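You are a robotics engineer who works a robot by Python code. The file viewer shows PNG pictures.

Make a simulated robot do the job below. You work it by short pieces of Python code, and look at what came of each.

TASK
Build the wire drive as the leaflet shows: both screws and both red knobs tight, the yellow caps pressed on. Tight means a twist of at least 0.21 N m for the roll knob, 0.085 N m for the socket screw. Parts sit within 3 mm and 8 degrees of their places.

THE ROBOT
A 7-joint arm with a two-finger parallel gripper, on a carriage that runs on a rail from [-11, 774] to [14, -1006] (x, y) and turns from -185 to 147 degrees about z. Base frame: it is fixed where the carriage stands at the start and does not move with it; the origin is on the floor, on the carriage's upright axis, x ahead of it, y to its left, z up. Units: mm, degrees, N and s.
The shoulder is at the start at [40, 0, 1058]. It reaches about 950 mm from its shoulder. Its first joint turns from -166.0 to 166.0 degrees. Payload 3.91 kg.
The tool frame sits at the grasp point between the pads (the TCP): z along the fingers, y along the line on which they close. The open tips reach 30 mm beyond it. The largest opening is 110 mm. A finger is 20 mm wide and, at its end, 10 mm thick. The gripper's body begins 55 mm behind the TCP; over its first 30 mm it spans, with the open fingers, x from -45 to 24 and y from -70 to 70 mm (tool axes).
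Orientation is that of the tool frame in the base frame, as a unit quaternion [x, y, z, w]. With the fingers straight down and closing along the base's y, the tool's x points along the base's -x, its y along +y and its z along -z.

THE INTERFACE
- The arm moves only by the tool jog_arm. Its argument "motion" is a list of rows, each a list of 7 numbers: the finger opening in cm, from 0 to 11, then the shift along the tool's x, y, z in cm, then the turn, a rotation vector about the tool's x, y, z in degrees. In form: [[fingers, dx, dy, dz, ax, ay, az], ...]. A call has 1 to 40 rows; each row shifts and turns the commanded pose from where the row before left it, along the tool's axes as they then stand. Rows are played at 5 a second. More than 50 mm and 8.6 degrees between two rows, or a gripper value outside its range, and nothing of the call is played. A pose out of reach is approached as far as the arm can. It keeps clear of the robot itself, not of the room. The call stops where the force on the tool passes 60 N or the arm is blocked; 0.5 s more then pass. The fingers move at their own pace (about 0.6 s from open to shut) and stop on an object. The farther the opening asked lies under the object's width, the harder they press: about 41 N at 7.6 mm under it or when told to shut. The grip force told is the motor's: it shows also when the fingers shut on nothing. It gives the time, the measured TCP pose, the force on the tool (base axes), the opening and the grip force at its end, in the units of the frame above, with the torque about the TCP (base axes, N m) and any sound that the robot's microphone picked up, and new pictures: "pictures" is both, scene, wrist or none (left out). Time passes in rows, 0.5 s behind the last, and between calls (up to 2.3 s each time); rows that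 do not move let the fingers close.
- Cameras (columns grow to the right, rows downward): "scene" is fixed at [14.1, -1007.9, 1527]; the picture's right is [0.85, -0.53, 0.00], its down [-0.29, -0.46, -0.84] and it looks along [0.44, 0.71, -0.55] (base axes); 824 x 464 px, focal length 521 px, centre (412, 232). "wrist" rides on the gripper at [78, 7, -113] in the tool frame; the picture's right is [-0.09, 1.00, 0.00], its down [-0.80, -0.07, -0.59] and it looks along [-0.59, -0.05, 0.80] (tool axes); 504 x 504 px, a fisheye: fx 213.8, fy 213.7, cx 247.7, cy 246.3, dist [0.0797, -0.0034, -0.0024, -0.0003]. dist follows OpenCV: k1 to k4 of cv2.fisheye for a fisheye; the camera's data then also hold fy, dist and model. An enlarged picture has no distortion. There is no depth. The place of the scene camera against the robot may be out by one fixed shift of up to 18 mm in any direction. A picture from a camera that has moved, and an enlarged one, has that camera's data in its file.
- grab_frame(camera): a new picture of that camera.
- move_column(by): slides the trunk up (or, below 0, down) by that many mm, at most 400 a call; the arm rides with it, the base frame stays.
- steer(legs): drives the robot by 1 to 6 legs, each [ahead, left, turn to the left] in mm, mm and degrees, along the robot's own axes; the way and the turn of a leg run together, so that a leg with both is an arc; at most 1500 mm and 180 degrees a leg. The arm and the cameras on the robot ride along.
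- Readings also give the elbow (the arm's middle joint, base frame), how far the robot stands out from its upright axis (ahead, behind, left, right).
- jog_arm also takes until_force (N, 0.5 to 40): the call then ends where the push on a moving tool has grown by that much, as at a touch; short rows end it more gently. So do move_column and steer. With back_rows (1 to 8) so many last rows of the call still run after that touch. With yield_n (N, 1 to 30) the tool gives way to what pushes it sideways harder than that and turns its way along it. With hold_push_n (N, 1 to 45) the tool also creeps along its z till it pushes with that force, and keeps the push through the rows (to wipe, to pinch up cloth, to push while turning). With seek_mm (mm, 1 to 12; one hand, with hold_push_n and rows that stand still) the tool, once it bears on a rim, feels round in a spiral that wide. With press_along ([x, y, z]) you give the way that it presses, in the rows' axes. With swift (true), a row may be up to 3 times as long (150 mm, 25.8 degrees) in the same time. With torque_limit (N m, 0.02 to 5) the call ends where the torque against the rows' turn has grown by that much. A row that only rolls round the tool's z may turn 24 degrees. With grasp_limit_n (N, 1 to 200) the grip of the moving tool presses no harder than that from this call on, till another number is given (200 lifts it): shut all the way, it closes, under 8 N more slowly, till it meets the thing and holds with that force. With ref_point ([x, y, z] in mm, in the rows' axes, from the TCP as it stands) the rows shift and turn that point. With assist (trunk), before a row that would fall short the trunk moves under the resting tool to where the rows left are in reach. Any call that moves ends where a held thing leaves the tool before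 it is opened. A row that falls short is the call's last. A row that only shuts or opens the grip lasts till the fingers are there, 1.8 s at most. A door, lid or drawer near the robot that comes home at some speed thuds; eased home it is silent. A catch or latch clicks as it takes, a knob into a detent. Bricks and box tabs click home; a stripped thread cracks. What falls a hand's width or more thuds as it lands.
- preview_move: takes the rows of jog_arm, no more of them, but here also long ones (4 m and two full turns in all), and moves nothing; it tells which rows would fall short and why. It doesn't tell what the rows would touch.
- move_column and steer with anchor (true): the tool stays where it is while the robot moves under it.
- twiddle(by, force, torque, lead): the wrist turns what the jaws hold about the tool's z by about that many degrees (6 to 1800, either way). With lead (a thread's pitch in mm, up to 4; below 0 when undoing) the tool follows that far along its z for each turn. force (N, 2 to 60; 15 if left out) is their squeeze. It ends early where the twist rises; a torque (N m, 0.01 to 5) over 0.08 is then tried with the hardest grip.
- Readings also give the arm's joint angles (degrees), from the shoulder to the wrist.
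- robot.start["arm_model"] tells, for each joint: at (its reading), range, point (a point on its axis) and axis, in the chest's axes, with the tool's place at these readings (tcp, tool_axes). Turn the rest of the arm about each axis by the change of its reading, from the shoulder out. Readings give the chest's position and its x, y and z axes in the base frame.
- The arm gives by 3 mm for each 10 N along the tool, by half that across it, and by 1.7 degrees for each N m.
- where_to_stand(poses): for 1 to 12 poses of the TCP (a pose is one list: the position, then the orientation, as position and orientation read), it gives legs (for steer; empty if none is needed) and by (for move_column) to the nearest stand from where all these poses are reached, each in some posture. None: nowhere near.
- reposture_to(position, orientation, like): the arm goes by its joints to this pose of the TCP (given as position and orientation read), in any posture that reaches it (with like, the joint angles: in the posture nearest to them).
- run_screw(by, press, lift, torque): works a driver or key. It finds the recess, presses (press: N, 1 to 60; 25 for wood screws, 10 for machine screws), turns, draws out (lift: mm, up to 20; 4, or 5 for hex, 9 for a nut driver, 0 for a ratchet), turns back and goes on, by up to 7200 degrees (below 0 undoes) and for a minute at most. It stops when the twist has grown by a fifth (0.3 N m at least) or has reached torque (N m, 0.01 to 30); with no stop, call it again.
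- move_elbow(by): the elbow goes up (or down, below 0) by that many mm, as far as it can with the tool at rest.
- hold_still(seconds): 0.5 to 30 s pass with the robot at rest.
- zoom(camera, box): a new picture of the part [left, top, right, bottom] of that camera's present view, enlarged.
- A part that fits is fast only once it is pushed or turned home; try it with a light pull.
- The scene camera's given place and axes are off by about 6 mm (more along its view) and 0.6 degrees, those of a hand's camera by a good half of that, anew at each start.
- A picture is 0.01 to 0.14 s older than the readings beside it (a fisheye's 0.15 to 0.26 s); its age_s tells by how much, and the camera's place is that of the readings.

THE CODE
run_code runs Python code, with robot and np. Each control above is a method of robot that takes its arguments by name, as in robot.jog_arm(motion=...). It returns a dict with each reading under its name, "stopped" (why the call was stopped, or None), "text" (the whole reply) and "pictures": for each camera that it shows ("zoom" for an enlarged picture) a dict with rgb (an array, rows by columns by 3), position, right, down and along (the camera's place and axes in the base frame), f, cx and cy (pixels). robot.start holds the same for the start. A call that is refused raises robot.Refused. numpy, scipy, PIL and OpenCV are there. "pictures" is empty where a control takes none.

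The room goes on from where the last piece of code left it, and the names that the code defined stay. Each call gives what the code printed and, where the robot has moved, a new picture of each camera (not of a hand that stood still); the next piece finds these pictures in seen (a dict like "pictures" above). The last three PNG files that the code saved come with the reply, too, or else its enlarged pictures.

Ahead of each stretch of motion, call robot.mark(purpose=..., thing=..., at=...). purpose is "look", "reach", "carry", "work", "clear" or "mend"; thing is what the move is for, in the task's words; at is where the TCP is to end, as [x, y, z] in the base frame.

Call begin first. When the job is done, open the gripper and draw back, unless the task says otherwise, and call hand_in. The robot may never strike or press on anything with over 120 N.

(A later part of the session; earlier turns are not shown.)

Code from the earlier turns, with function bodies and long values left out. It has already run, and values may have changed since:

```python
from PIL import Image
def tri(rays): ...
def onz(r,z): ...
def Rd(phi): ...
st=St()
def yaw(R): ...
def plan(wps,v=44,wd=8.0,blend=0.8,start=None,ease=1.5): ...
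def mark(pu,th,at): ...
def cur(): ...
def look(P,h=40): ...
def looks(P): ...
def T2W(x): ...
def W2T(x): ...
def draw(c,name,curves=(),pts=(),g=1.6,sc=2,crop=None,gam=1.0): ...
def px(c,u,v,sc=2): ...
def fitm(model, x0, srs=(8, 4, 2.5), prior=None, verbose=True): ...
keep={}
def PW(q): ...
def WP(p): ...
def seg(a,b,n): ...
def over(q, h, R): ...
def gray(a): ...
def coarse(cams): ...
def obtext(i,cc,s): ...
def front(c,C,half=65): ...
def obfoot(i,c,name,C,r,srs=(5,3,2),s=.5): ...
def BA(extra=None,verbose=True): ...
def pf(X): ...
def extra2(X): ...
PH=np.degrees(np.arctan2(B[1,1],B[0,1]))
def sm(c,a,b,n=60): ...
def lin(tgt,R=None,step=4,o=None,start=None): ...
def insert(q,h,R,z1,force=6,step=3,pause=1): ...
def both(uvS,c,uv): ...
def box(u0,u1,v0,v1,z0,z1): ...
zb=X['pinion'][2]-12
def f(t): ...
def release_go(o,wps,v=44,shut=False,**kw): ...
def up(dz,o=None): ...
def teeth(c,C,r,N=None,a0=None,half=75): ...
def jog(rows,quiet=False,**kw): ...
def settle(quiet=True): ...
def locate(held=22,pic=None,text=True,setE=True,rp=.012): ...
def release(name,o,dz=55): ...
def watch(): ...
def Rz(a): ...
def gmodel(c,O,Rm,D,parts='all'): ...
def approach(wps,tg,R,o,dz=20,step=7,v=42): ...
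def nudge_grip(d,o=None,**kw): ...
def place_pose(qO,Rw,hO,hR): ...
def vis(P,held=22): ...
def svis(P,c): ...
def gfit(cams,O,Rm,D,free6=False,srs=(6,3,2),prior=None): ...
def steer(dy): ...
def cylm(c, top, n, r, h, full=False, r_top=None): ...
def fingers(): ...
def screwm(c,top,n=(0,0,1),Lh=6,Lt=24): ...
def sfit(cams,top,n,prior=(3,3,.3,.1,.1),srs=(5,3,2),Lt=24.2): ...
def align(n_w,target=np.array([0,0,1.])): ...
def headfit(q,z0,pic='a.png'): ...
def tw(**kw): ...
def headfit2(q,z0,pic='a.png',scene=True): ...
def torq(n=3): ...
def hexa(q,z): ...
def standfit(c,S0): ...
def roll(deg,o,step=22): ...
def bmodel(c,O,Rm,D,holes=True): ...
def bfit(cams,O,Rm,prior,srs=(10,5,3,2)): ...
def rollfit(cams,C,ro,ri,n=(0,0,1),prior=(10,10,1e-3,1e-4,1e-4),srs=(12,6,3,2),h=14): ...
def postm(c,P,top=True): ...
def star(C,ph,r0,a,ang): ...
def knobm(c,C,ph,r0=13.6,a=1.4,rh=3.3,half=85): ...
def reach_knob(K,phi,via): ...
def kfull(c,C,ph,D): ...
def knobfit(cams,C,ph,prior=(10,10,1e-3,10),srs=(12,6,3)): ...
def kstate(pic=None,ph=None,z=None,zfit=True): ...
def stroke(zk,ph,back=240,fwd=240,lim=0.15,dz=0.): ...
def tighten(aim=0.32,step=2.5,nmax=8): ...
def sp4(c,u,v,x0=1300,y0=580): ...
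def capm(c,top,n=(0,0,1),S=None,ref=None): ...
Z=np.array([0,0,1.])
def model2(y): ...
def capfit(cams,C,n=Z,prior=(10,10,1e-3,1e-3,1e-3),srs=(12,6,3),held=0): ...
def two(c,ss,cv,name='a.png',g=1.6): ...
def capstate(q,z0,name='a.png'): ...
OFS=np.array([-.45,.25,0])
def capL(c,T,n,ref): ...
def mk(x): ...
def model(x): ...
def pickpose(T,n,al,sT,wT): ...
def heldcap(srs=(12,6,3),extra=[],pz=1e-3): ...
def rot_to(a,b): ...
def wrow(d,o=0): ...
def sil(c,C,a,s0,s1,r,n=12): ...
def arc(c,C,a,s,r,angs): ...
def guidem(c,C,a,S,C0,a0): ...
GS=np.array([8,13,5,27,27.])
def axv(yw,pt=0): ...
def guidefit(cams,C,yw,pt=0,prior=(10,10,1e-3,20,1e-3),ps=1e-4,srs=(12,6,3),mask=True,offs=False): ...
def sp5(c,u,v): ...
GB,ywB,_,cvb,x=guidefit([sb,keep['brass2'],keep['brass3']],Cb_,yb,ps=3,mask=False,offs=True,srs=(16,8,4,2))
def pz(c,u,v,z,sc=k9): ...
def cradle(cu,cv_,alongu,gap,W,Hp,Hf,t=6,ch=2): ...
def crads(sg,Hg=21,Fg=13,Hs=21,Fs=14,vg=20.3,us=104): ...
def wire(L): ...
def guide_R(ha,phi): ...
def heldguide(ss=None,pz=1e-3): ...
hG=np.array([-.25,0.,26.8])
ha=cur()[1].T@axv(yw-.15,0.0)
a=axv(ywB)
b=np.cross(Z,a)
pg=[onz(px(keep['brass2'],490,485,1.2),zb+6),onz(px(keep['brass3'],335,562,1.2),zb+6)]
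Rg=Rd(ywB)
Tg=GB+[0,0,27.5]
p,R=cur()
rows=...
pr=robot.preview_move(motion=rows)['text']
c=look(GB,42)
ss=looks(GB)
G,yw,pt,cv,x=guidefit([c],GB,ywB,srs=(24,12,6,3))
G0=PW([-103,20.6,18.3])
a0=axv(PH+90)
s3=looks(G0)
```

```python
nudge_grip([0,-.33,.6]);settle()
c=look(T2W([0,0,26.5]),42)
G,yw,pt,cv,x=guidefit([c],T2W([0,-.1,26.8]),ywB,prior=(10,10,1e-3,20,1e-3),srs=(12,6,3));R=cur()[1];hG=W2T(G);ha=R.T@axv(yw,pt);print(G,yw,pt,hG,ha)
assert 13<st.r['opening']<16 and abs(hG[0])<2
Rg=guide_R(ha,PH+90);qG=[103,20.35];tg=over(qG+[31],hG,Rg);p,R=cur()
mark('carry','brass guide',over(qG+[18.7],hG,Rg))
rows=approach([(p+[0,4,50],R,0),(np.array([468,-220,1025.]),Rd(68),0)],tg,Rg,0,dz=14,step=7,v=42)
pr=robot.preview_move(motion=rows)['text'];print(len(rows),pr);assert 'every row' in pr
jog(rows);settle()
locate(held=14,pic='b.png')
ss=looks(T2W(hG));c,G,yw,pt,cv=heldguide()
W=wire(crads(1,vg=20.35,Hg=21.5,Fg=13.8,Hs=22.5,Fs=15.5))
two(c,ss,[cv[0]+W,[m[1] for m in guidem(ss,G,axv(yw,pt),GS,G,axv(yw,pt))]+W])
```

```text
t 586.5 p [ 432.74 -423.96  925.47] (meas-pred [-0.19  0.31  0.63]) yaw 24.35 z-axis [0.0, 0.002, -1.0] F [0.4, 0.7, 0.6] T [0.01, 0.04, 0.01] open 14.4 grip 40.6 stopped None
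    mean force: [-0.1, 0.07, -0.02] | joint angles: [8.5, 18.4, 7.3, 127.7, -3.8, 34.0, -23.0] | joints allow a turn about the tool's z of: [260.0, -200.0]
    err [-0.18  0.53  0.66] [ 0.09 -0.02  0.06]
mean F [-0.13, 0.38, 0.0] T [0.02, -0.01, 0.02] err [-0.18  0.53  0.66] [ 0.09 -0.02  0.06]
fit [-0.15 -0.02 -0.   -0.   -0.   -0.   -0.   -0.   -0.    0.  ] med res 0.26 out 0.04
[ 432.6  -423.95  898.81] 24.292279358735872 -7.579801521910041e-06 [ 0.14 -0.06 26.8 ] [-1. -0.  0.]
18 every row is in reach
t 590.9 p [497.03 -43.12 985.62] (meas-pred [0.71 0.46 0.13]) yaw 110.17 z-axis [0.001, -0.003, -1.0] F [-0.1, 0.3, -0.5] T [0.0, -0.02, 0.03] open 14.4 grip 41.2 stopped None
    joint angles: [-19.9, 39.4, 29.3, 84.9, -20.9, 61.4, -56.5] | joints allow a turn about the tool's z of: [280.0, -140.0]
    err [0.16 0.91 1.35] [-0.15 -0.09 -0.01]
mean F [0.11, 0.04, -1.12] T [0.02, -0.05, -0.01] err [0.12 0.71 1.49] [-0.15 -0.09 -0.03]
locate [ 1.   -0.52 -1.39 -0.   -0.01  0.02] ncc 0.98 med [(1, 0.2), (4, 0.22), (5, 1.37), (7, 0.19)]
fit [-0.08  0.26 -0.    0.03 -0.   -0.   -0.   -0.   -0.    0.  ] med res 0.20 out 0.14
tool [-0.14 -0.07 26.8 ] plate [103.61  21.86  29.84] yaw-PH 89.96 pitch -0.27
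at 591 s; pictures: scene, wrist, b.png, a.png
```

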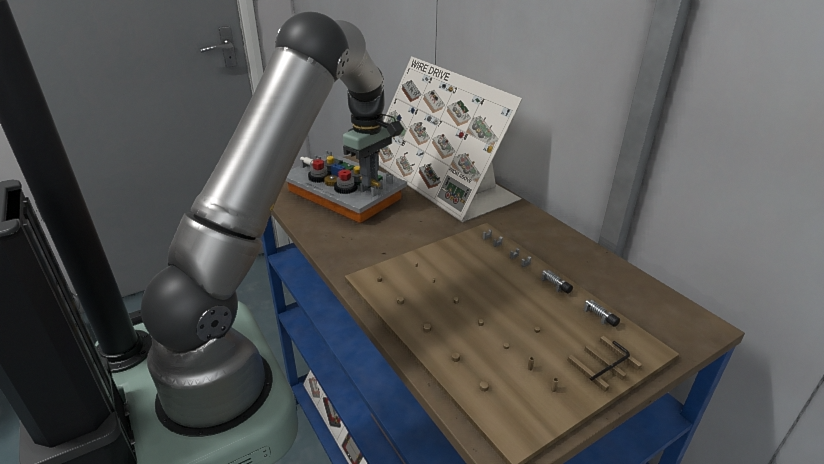

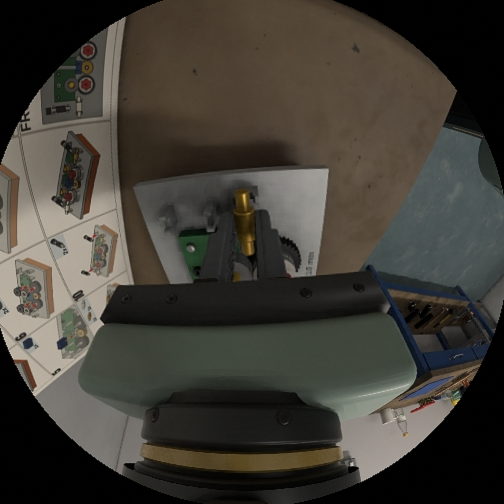

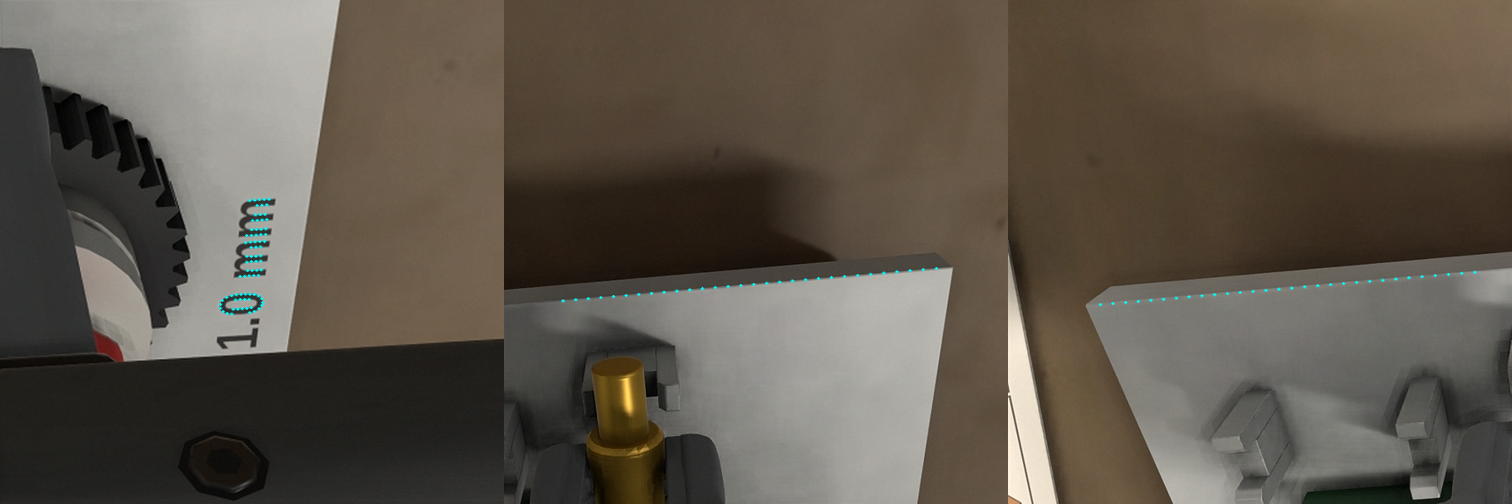

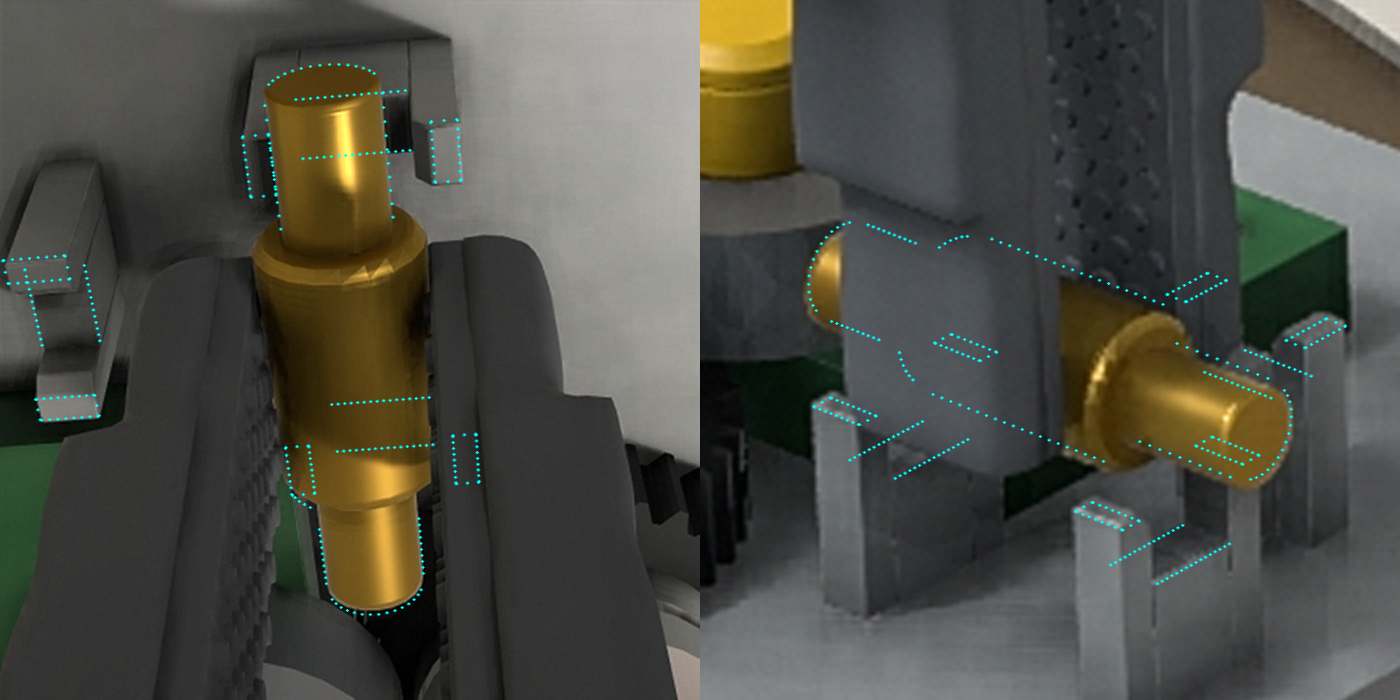

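```python
hG=np.array([-.4,-.08,27.35]);ha=cur()[1].T@axv(yw,0.0)
Rg=guide_R(ha,PH+90);print(WP(T2W(hG)))
r=insert([103,20.3],hG,Rg,18.0,force=4,step=2);settle();locate(held=14)
ss=looks(PW([103,20.5,20]));c,G,yw,pt,cv=heldguide()
G0=PW([103,20.3,18.8]);a0=axv(PH+90)
two(c,ss,[cv[0]+W,[m[1] for m in guidem(ss,G0,a0,GS,G0,a0)]])
keep['crR5']=look(PW([104,70,15]),42)
```

```text
[103.35  21.87  29.29]
t 593.8 p [494.85 -44.08 975.79] (meas-pred None) yaw 110.18 z-axis [0.0, -0.003, -1.0] F [-1.0, 0.0, 0.4] T [0.02, -0.01, 0.0] open 14.4 grip 41.3 stopped stopped in row 9: the force on the tool changed by as much as was asked; the commanded pose now lies on the row's line, as far along as the tool got
    joint angles: [-20.0, 39.7, 29.1, 86.0, -21.2, 60.0, -56.1] | joints allow a turn about the tool's z of: [280.0, -140.0] | stopped in row 9: the force on the tool changed by as much as was asked; the commanded pose now lies on the row's line, as far along as the tool got
    err [0. 0. 0.] [0. 0. 0.]
held at [102.54  18.75  20.74]
mean F [-0.12, 0.34, 0.17] T [0.04, 0.02, -0.02] err [-0.    0.01  0.  ] [ 0.01  0.   -0.  ]
locate [ 1.18 -0.06 -1.42 -0.   -0.01  0.02] ncc 0.96 med [(1, 0.22), (4, 0.27), (5, 1.1), (7, 0.15)]
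fit [ 0.1  -0.25 -0.    0.04 -0.   -0.   -0.   -0.   -0.    0.  ] med res 0.10 out 0.05
tool [-0.13 -0.09 27.35] plate [103.27  19.85  19.32] yaw-PH 90.02 pitch 0.03
at 594 s; pictures: scene, wrist, a.png
```

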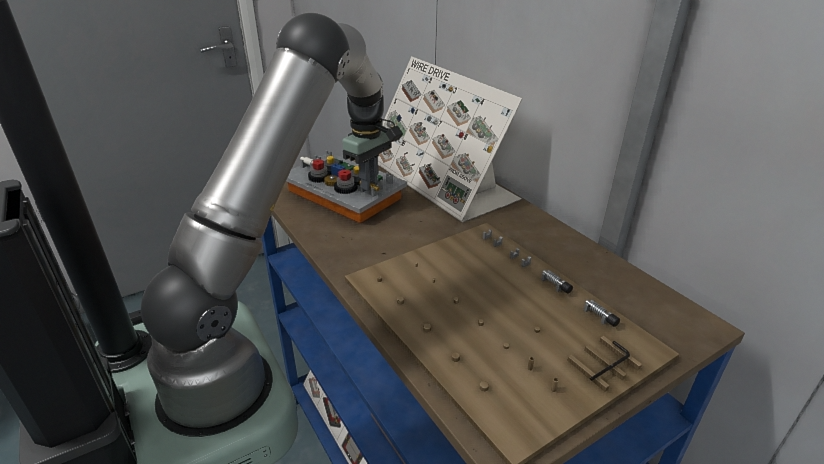

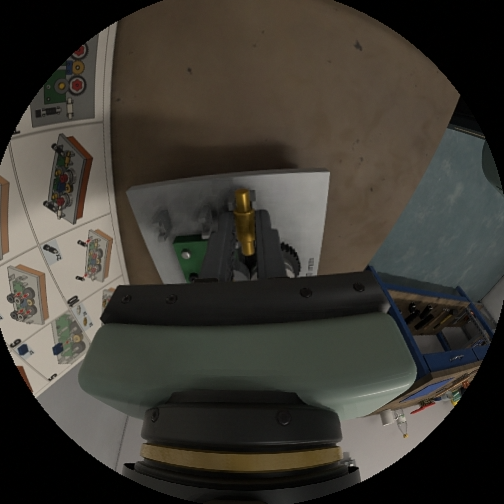

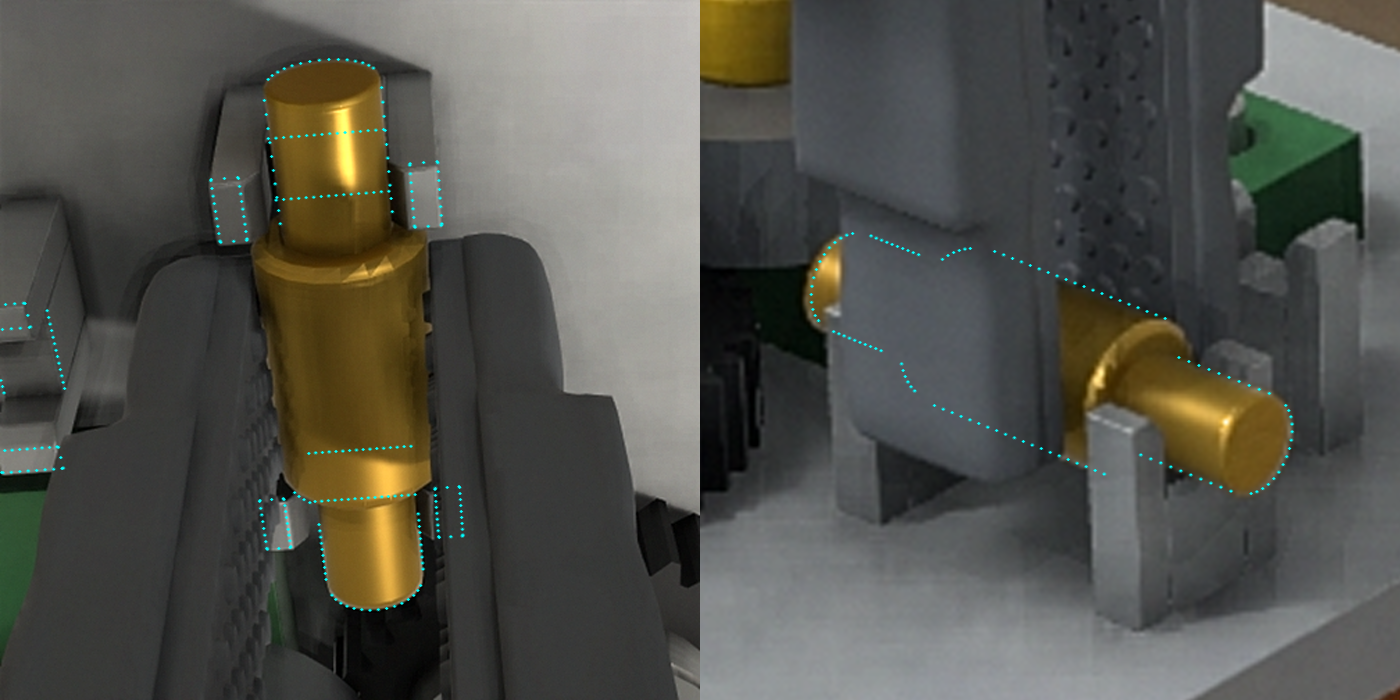

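```python
sA=looks([660,-482,904]);sB_=looks([663,-585,904]);keep['sp1S']=sA;keep['sp2S']=sB_
Image.fromarray(np.hstack([draw(s_,None,[],sc=3,crop=(786,346,1686,1046),g=1.5) for s_ in(sA,sB_)])).save('a.png')
Image.fromarray(np.vstack([np.hstack([draw(keep[k],None,[],sc=1.3,g=1.8) for k in ks]) for ks in(('spr1b','spr1c','spr1d'),('spr2b','spr2c','spr2d'))])).save('b.png')
```

```text
at 594 s; pictures: a.png, b.png
```

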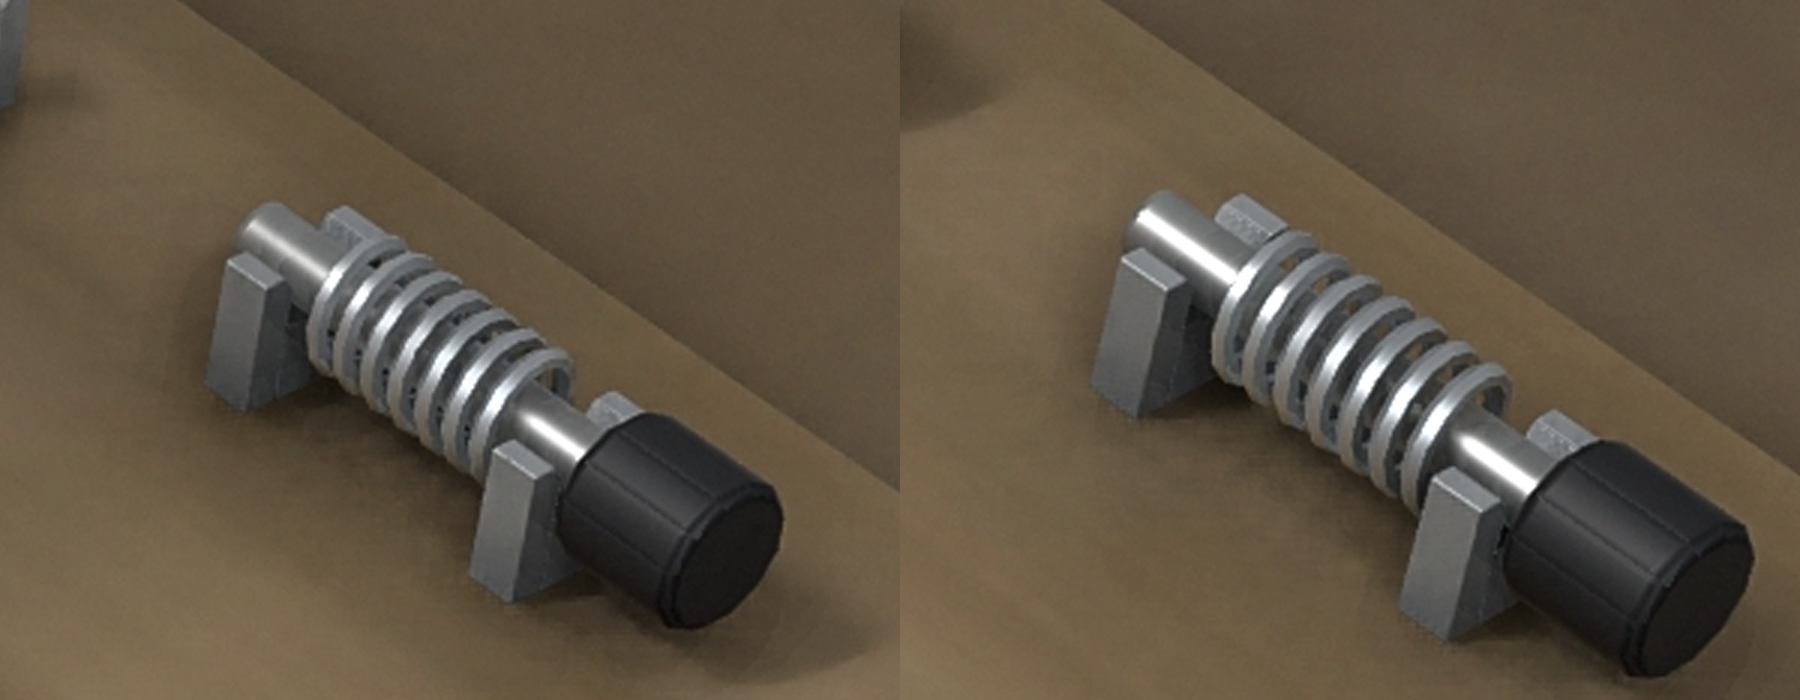

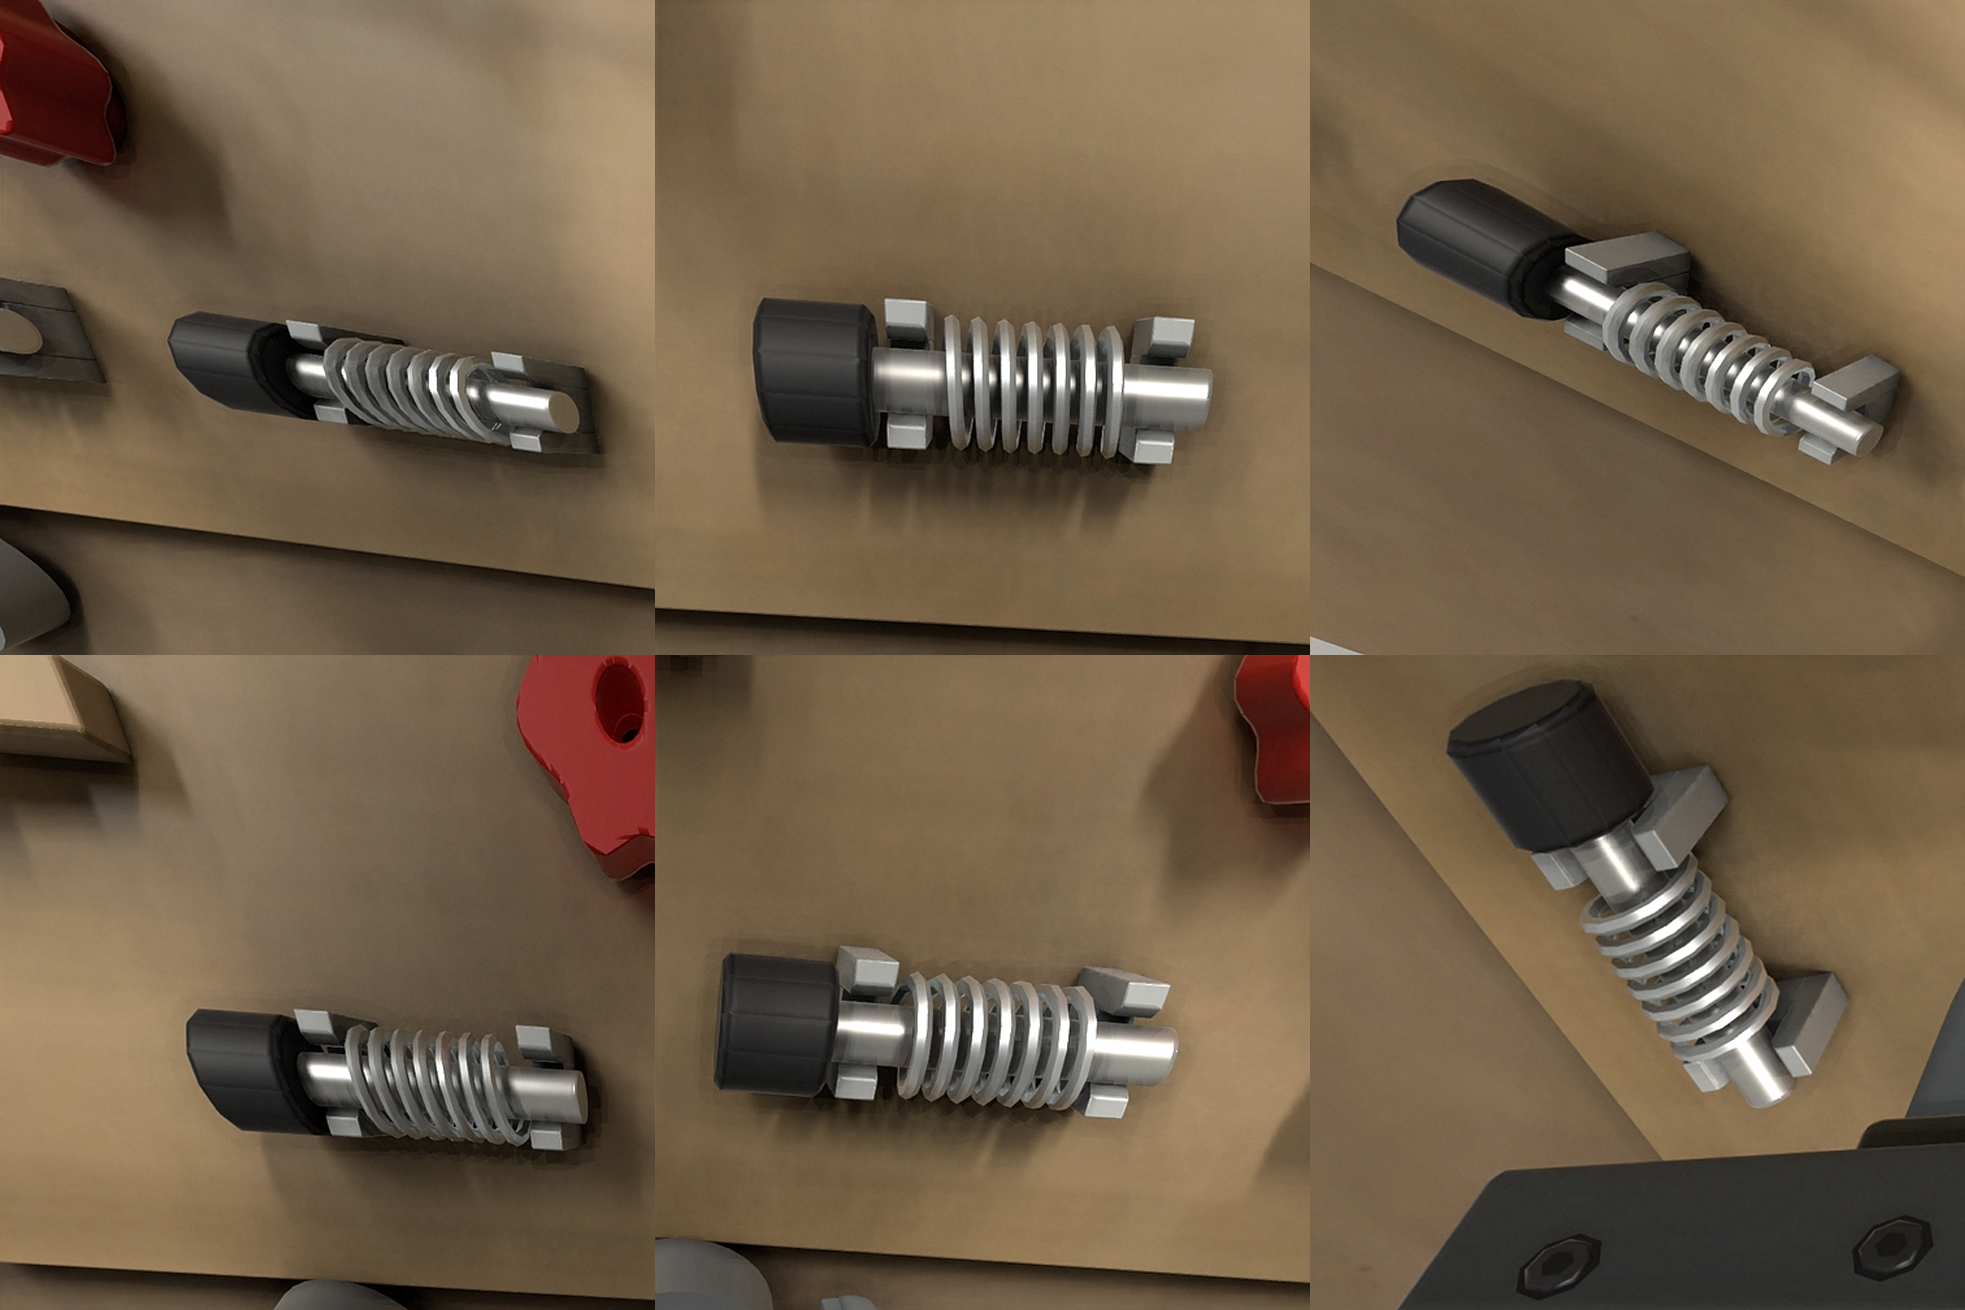

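```python
SS=np.array([4,26.,23.3,40,8.8])  # rod r, rod end, knob start, knob end, knob r
def sprm(c,C,a,S,C0,a0):
    rr,h0,k0,k1,rk=S;d0=c['position']-C0;da=d0@a0
    out=sil(c,C,a,k0+1.8,k1-1.8,rk,16)+sil(c,C,a,-h0+.8,-h0+3.2,rr,4)
    out.append(arc(c,C,a,-(h0-.15),rr-.2,np.arange(120,241,10) if da<-26 else np.arange(-70,71,10)))
    out.append(arc(c,C,a,k1-.1,rk-1.1,np.arange(125,236,10)) if da>40 else arc(c,C,a,k1-(1.2 if da<-20 else .1),rk-(.1 if da<-20 else 1.1),np.arange(-60,61,8)))
    return out
def rings(c,C,a): return [arc(c,C,a,s,8.4,np.arange(-95,96,12))[1] for s in (-12.4,12.4)]
def sprfit(cams,C,yw,pt=0,prior=(10,10,1e-3,20,1e-3),ps=1e-4,srs=(12,6,3),mask=True,offs=0):
    a0=axv(yw,pt)
    ms=[[((vis(P,0) if 'E' in c else svis(P,c)) if mask else np.ones(len(P),bool)) for _,P,Q in sprm(c,C,a0,SS,C,a0)] for c in cams]
    def model(x): return [(c,P[m],Q[m]) for k,(c,mm) in enumerate(zip(cams,ms)) for (_,P,Q),m in zip(sprm(c,C+x[:3]+(np.r_[x[6+2*k:8+2*k],0] if offs and k else 0),axv(yw+x[3],pt+x[4]),SS+[x[5],0,0,x[6],x[7]],C,a0),mm) if m.sum()>2]
    n=8+(2*len(cams)-2 if offs else 0)
    x=fitm(model,np.zeros(n),srs,prior=list(prior)+[ps]*3+[offs]*(n-8))
    return C+x[:3],yw+x[3],pt+x[4],[[m[1] for m in model(x) if m[0] is c] for c in cams],x
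def sp3(c,u,v): return px(c,u+786,v+346,3)
for s_,uv,k,uv2 in((sA,(729,559),'spr1c',(757-655,370)),(sB_,(1701-900,604),'spr2c',(718-655,1022-655))):
    print(tri([sp3(s_,*uv),px(keep[k],*uv2,1.3)]))
SP=[]
ims=[]
for s_,uv,ks in((sA,(729,559),('spr1c','spr1d')),(sB_,(1701-900,604),('spr2c','spr2d'))):
    K=onz(sp3(s_,*uv),zb+13.5);C=K-axv(-89)*40
    C,yw,pt,cv,x=sprfit([s_]+[keep[k] for k in ks],C,-89,prior=(10,10,3,20,1e-3),ps=3,mask=False,offs=.5,srs=(16,8,4,2));print(C,yw,SS+[x[5],0,0,x[6],x[7]]);SP.append((C,yw))
    ims.append(np.hstack([draw(s_,None,cv[0]+rings(s_,C,axv(yw)),sc=3,crop=(950,420,1605,1075),g=1.5)]+[draw(keep[k],None,cv[i+1]+rings(keep[k],C+np.r_[x[8+2*i:10+2*i],0],axv(yw)),sc=1.3,g=1.8) for i,k in enumerate(ks)]))
Image.fromarray(np.vstack(ims)).save('a.png')
```

```text
(array([ 658.4 , -523.61,  905.73]), array([0.63, 0.63]))
(array([ 662.36, -627.88,  905.13]), array([0.11, 0.11]))
fit [ 0.24  1.26 -0.8   0.15  0.   -1.47  0.98 -0.03 -1.29 -2.07 -1.13 -1.62] med res 0.25 out 0.07
[ 659.48 -480.44  902.93] -88.8468184078711 [ 2.53 26.   23.3  40.98  8.77]
fit [-0.07  0.96 -0.52 -0.29 -0.   -1.08  0.74 -0.07 -1.   -0.83 -1.73 -0.25] med res 0.34 out 0.08
[ 663.02 -585.97  903.21] -89.28874621747698 [ 2.92 26.   23.3  40.74  8.73]
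at 594 s; pictures: a.png
```

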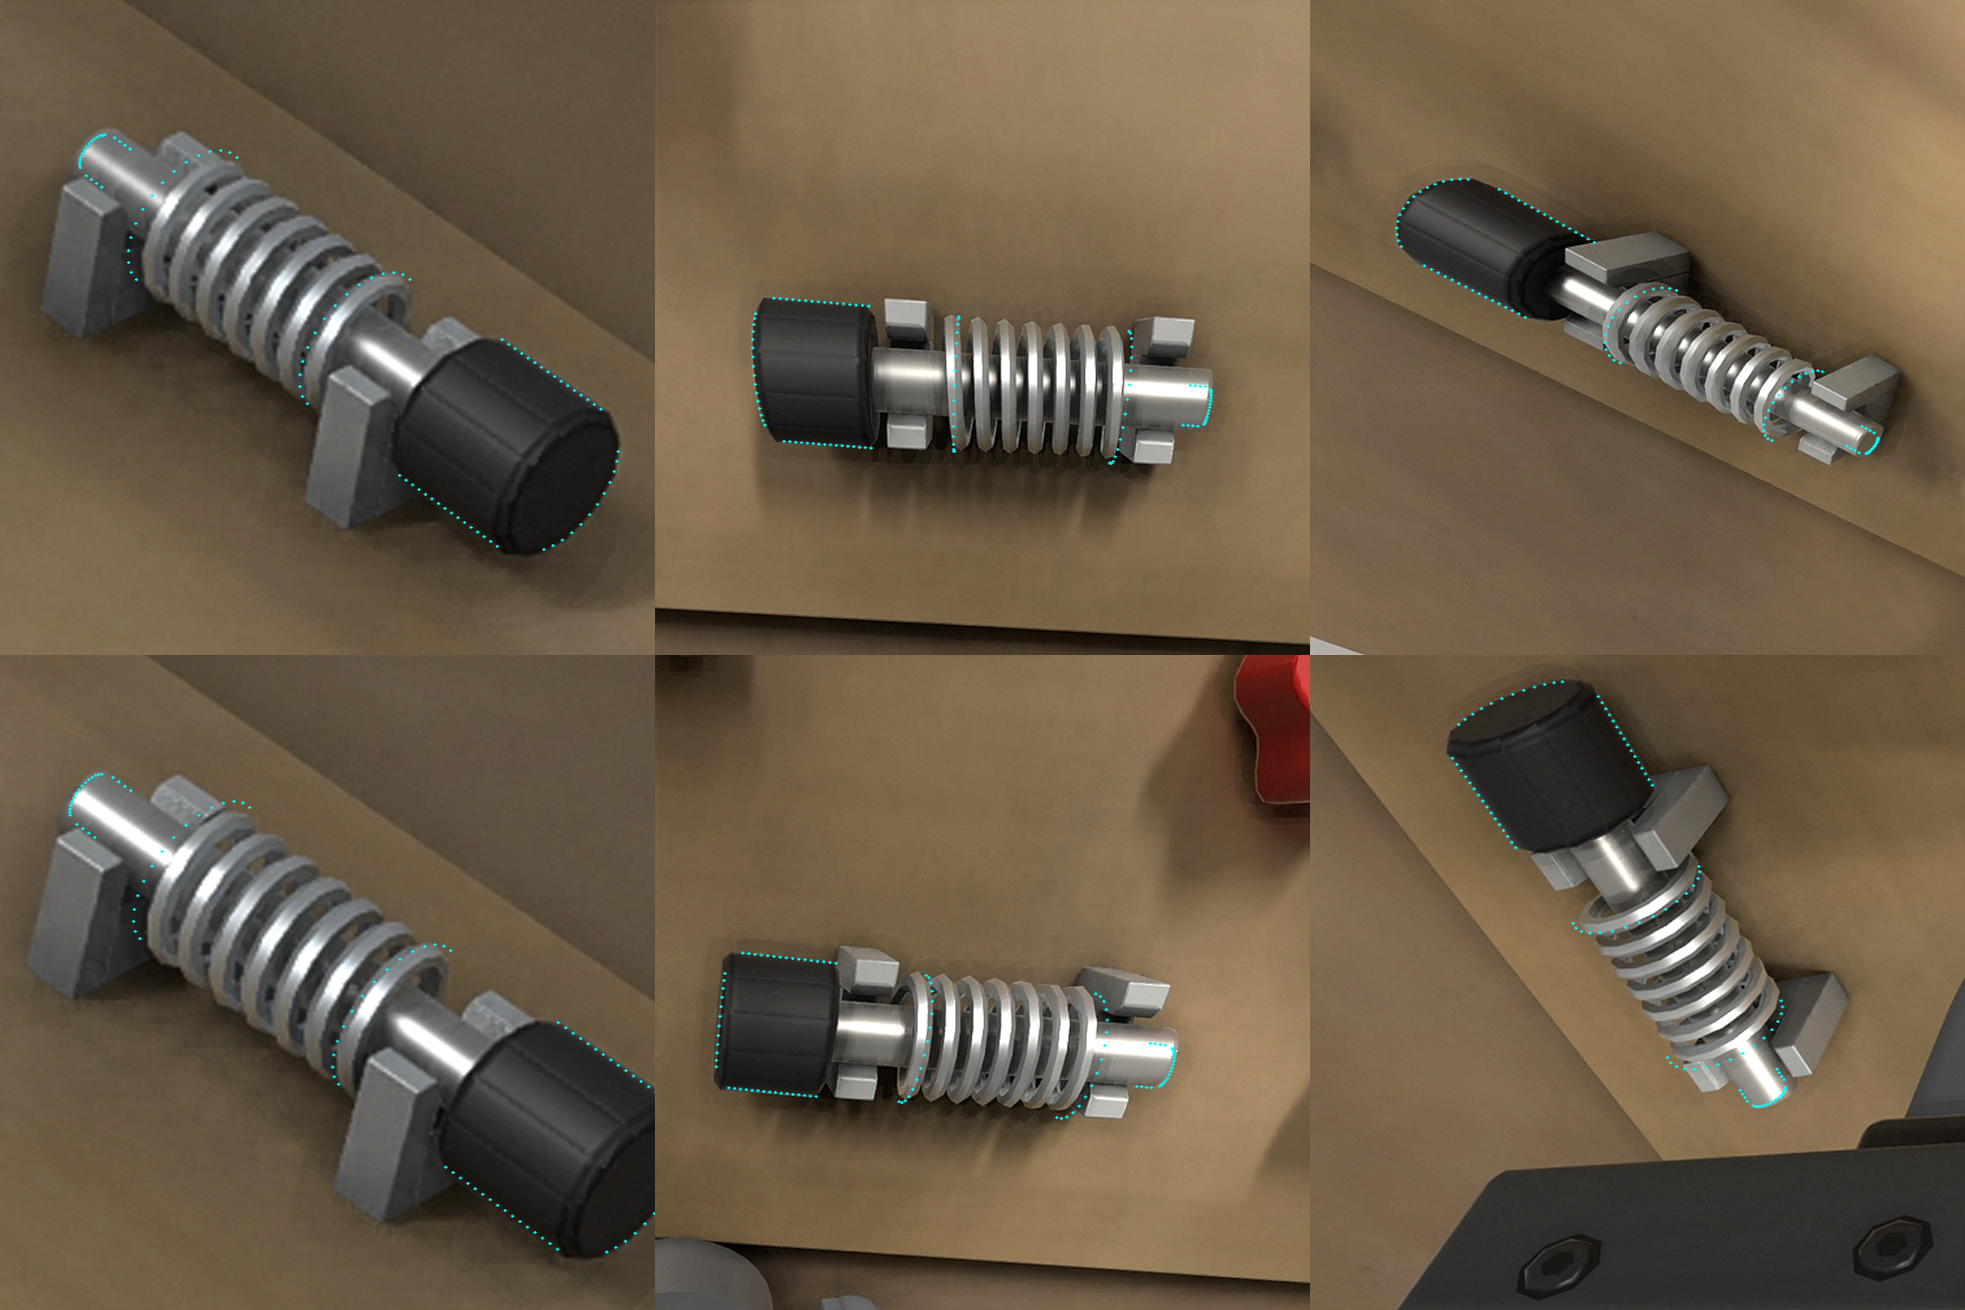

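```python
def hgt(r,B):
    o,d=r[0],r[1];t=((B-o)[:2]@d[:2])/(d[:2]@d[:2]);return (o+t*d)[2]-B[2]
res=[]
for s_,pts in((sA,[((471,575),(493,453)),((511,602),(534,478)),((206,384),(227,264)),((245,411),(266,292))]),(sB_,[((500,612),(533,478)),((549,642),(583,513)),((191,386),(222,260)),((238,418),(268,293))])):
    Bs=[onz(sp3(s_,*b),zb) for b,t in pts];print(np.round(Bs,2),[round(hgt(sp3(s_,*t),B),2) for (b,t),B in zip(pts,Bs)]);res.append(Bs)
c=keep['spr1c']
for zt_ in(17.5,):
    P=[onz(px(c,u-655,v,1.3),zb+zt_) for u,v in[(885,299),(926,300),(888,448),(925,449),(1154,317),(1195,319),(1135,462),(1173,463)]];P=np.array(P);print(P);M=P.mean(0);a=P[:4].mean(0)-P[4:].mean(0);print(M,np.linalg.norm(a),np.degrees(np.arctan2(a[1],a[0])));a/=np.linalg.norm(a);b=np.cross(Z,a)
for nm,u,v in[('rod end',1211,375),('rod end',1206,425),('knob in',876,320),('knob in',877,430),('knob out',756,312),('knob out',762,425),('ring0',951,315),('ring0',960,451),('ring6',1114,327),('ring6',1108,459),('rod',905,350),('rod',905,414),('knob',815,300),('knob',815,443)]:
    Q=onz(px(c,u-655,v,1.3),zb+14)-M;print(nm,round(Q@a,2),round(Q@b,2))
```

```text
[[ 649.13 -498.95  890.23]
 [ 649.53 -504.32  890.23]
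 [ 647.88 -460.76  890.23]
 [ 648.2  -466.37  890.23]] [np.float64(16.11), np.float64(16.35), np.float64(16.12), np.float64(15.95)]
[[ 652.26 -604.25  890.23]
 [ 653.03 -609.59  890.23]
 [ 651.37 -565.73  890.23]
 [ 651.78 -571.49  890.23]] [np.float64(17.04), np.float64(16.45), np.float64(16.36), np.float64(16.16)]
[[ 649.11 -505.18  907.73]
 [ 648.73 -499.52  907.73]
 [ 666.85 -504.59  907.73]
 [ 666.5  -498.97  907.73]
 [ 647.85 -467.68  907.73]
 [ 647.57 -461.92  907.73]
 [ 665.42 -466.78  907.73]
 [ 665.05 -460.94  907.73]]
[ 657.14 -483.2   907.73] 37.75451842057834 -87.99067454039634
rod end -26.12 -2.52
rod end -26.78 3.75
knob in 23.42 -6.47
knob in 23.73 7.0
knob out 40.55 -6.5
knob out 41.38 7.26
ring0 12.66 -7.58
ring0 10.85 9.13
ring6 -10.87 -7.42
ring6 -12.41 9.02
rod 19.3 -3.19
rod 19.39 4.7
knob 32.0 -8.28
knob 33.43 9.22
at 594 s; pictures: none, as the robot has not moved
```

```python
SS=np.array([4,26.4,23.5,40.6,8.75])
SP=[(np.array([657.7,-482.7,zb+13.3]),-88.1),(np.array([661.1,-587.8,zb+13.3]),-88.3)]
for dz in(0,14,45):
    rows,_=plan([(cur()[0]+[0,0,50],Rd(80),24),(PW([-104,71,19.5+27+max(dz,45)]),Rd(PH),24),(PW([-104,71,19.5+27+dz]),Rd(PH),24)]);print(dz,robot.preview_move(motion=rows)['text'])
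def reach_spring(i,wps):
    C,yw=SP[i];Rs=Rd(yw);Ts=C+[0,0,27.3]
    mark('reach','spring unit',Ts)
    rows=approach(wps,Ts,Rs,30,dz=18,step=7,v=46)
    pr=robot.preview_move(motion=rows)['text'];print(len(rows),pr);assert 'every row' in pr
    jog(rows);settle()
release('brass guide',24);p,R=cur()
reach_spring(0,[(p+[0,0,42],R,24),(np.array([520,-150,1035.]),Rd(70),28),(np.array([625,-400,1020.]),Rd(-45),30)])
C,yw=SP[0];c=look(C+axv(yw)*5,48);ss=looks(C)
def bcr(C,yw):
    a=axv(yw);b=np.cross(Z,a);L=[]
    for s0 in(-19,19):
        for sg in(1,-1):
            q=lambda s,w:np.r_[(C+a*(s0+s)+b*w*sg)[:2],zb+16.3]
            L+=[(q(-3,9),q(3,9)),(q(-3,6.3),q(3,6.3)),(q(-3,9),q(-3,6.3)),(q(3,9),q(3,6.3))]
    return wire(L)
two(c,ss,[[m[1] for m in sprm(c,C,axv(yw),SS,C,axv(yw))]+bcr(C,yw),[m[1] for m in sprm(ss,C,axv(yw),SS,C,axv(yw))]+bcr(C,yw)+fingers()]);print(W2T(C),yaw(cur()[1]))
```

```text
0 every row is in reach
14 every row is in reach
45 every row is in reach
32 every row is in reach
t 601.6 p [ 658.43 -481.67  929.87] (meas-pred [ 0.75  1.07 -1.  ]) yaw -88.25 z-axis [0.001, -0.002, -1.0] F [-0.4, 0.1, 0.4] T [0.01, 0.0, -0.03] open 29.5 grip 0.0 stopped None
    joint angles: [-3.2, 46.0, -16.0, 78.3, 13.5, 57.5, 72.7] | joints allow a turn about the tool's z of: [120.0, -280.0]
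    err [ 1.25  0.99 -1.73] [-0.11 -0.06 -0.15]
mean F [-0.09, 0.1, -0.07] T [-0.03, 0.01, 0.02] err [ 1.25  0.98 -1.44] [-0.17 -0.07 -0.08]
[-0.94 -0.81 26.51] -88.17573833615629
at 602 s; pictures: scene, wrist, a.png
```

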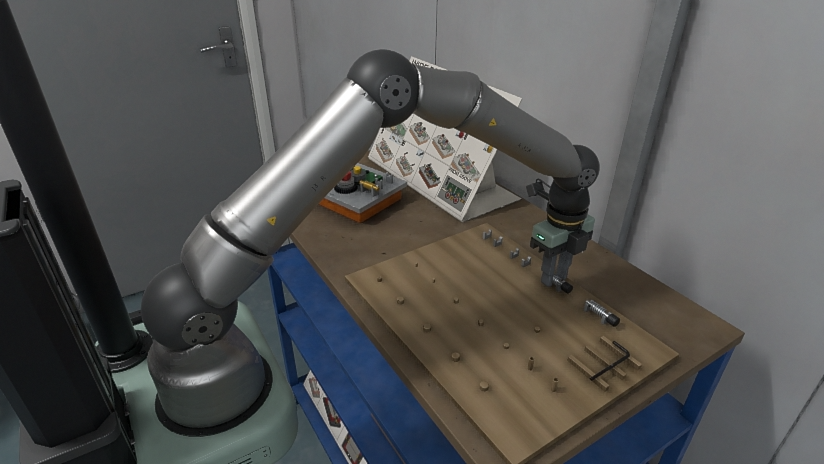

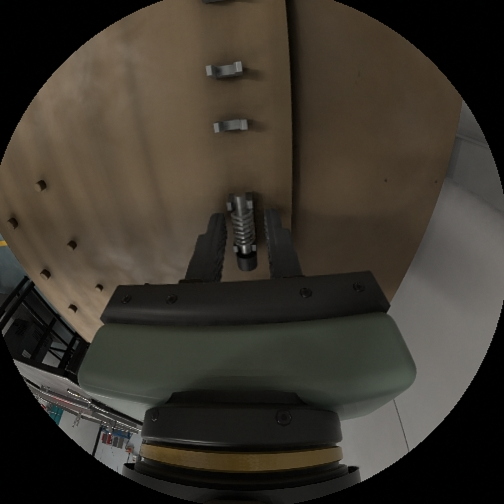

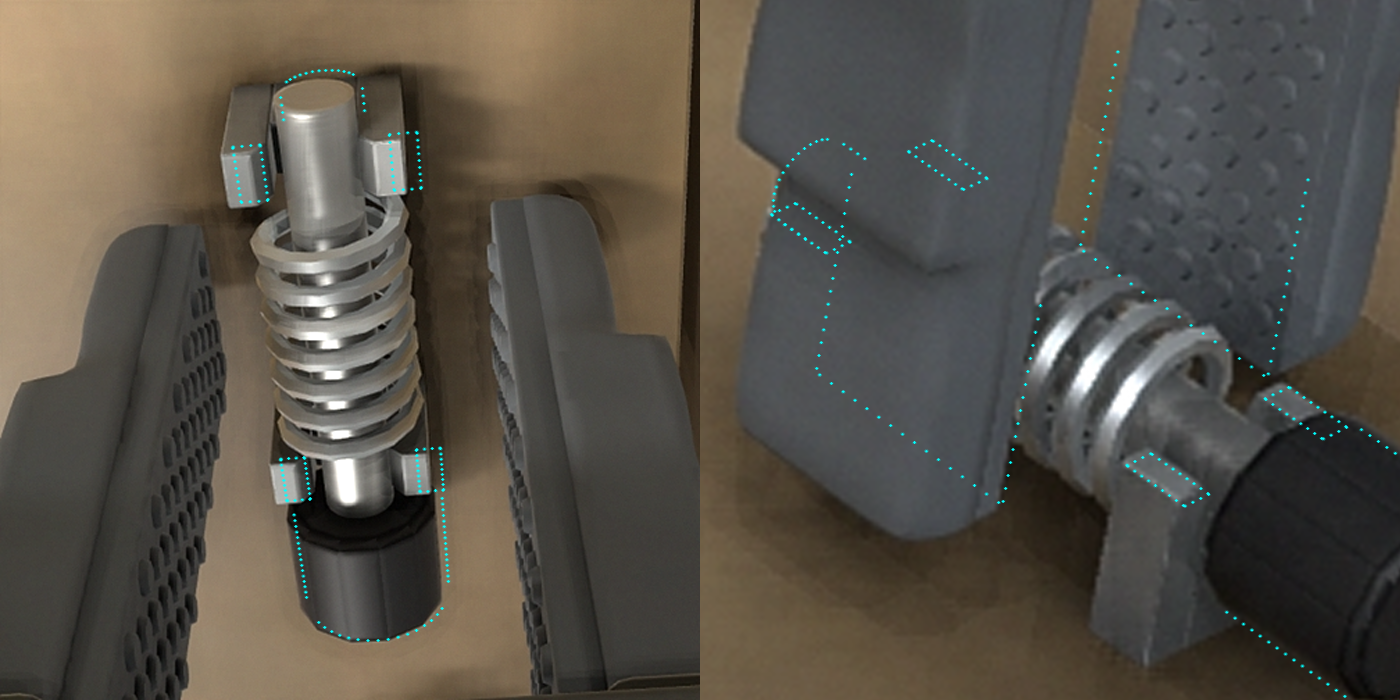

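```python
def sprm2(c,C,a,held=False):
    rr,h0,k0,k1,rk=SS
    out=sil(c,C,a,k0+3.5,k1-2.5,rk,14)
    out.append(arc(c,C,a,k1-1.2,rk-.15,np.arange(-56,57,8)))
    out.append(arc(c,C,a,-(h0-.1),rr-.3,np.arange(115,246,10)))
    out+=sil(c,C,a,-h0+1,-h0+6,rr,8)
    out.append(arc(c,C,a,-h0+.35,rr-.15,np.arange(-60,61,10)))
    return out
def sprfit2(c,C,yw,pt=0,srs=(8,4,2),prior=(10,10,1e-3,2,1e-3)):
    md=lambda x:sprm2(c,C+x[:3],axv(yw+x[3],pt+x[4]))
    x=fitm(md,np.zeros(5),srs,prior=prior);return C+x[:3],yw+x[3],[m[1] for m in md(x)]
R=cur()[1];C1,y1,cv=sprfit2(c,C+R@np.array([-.6,-1.05,0]),yw);print(W2T(C1),y1-yaw(R))
draw(c,'a.png',cv+bcr(C1,yw),sc=2.6,g=1.8)
```

```text
fit [ 0.23 -0.18 -0.   -0.08 -0.  ] med res 0.28 out 0.16
[-1.73 -1.64 26.51] -0.0018680366370915635
at 602 s; pictures: a.png
```

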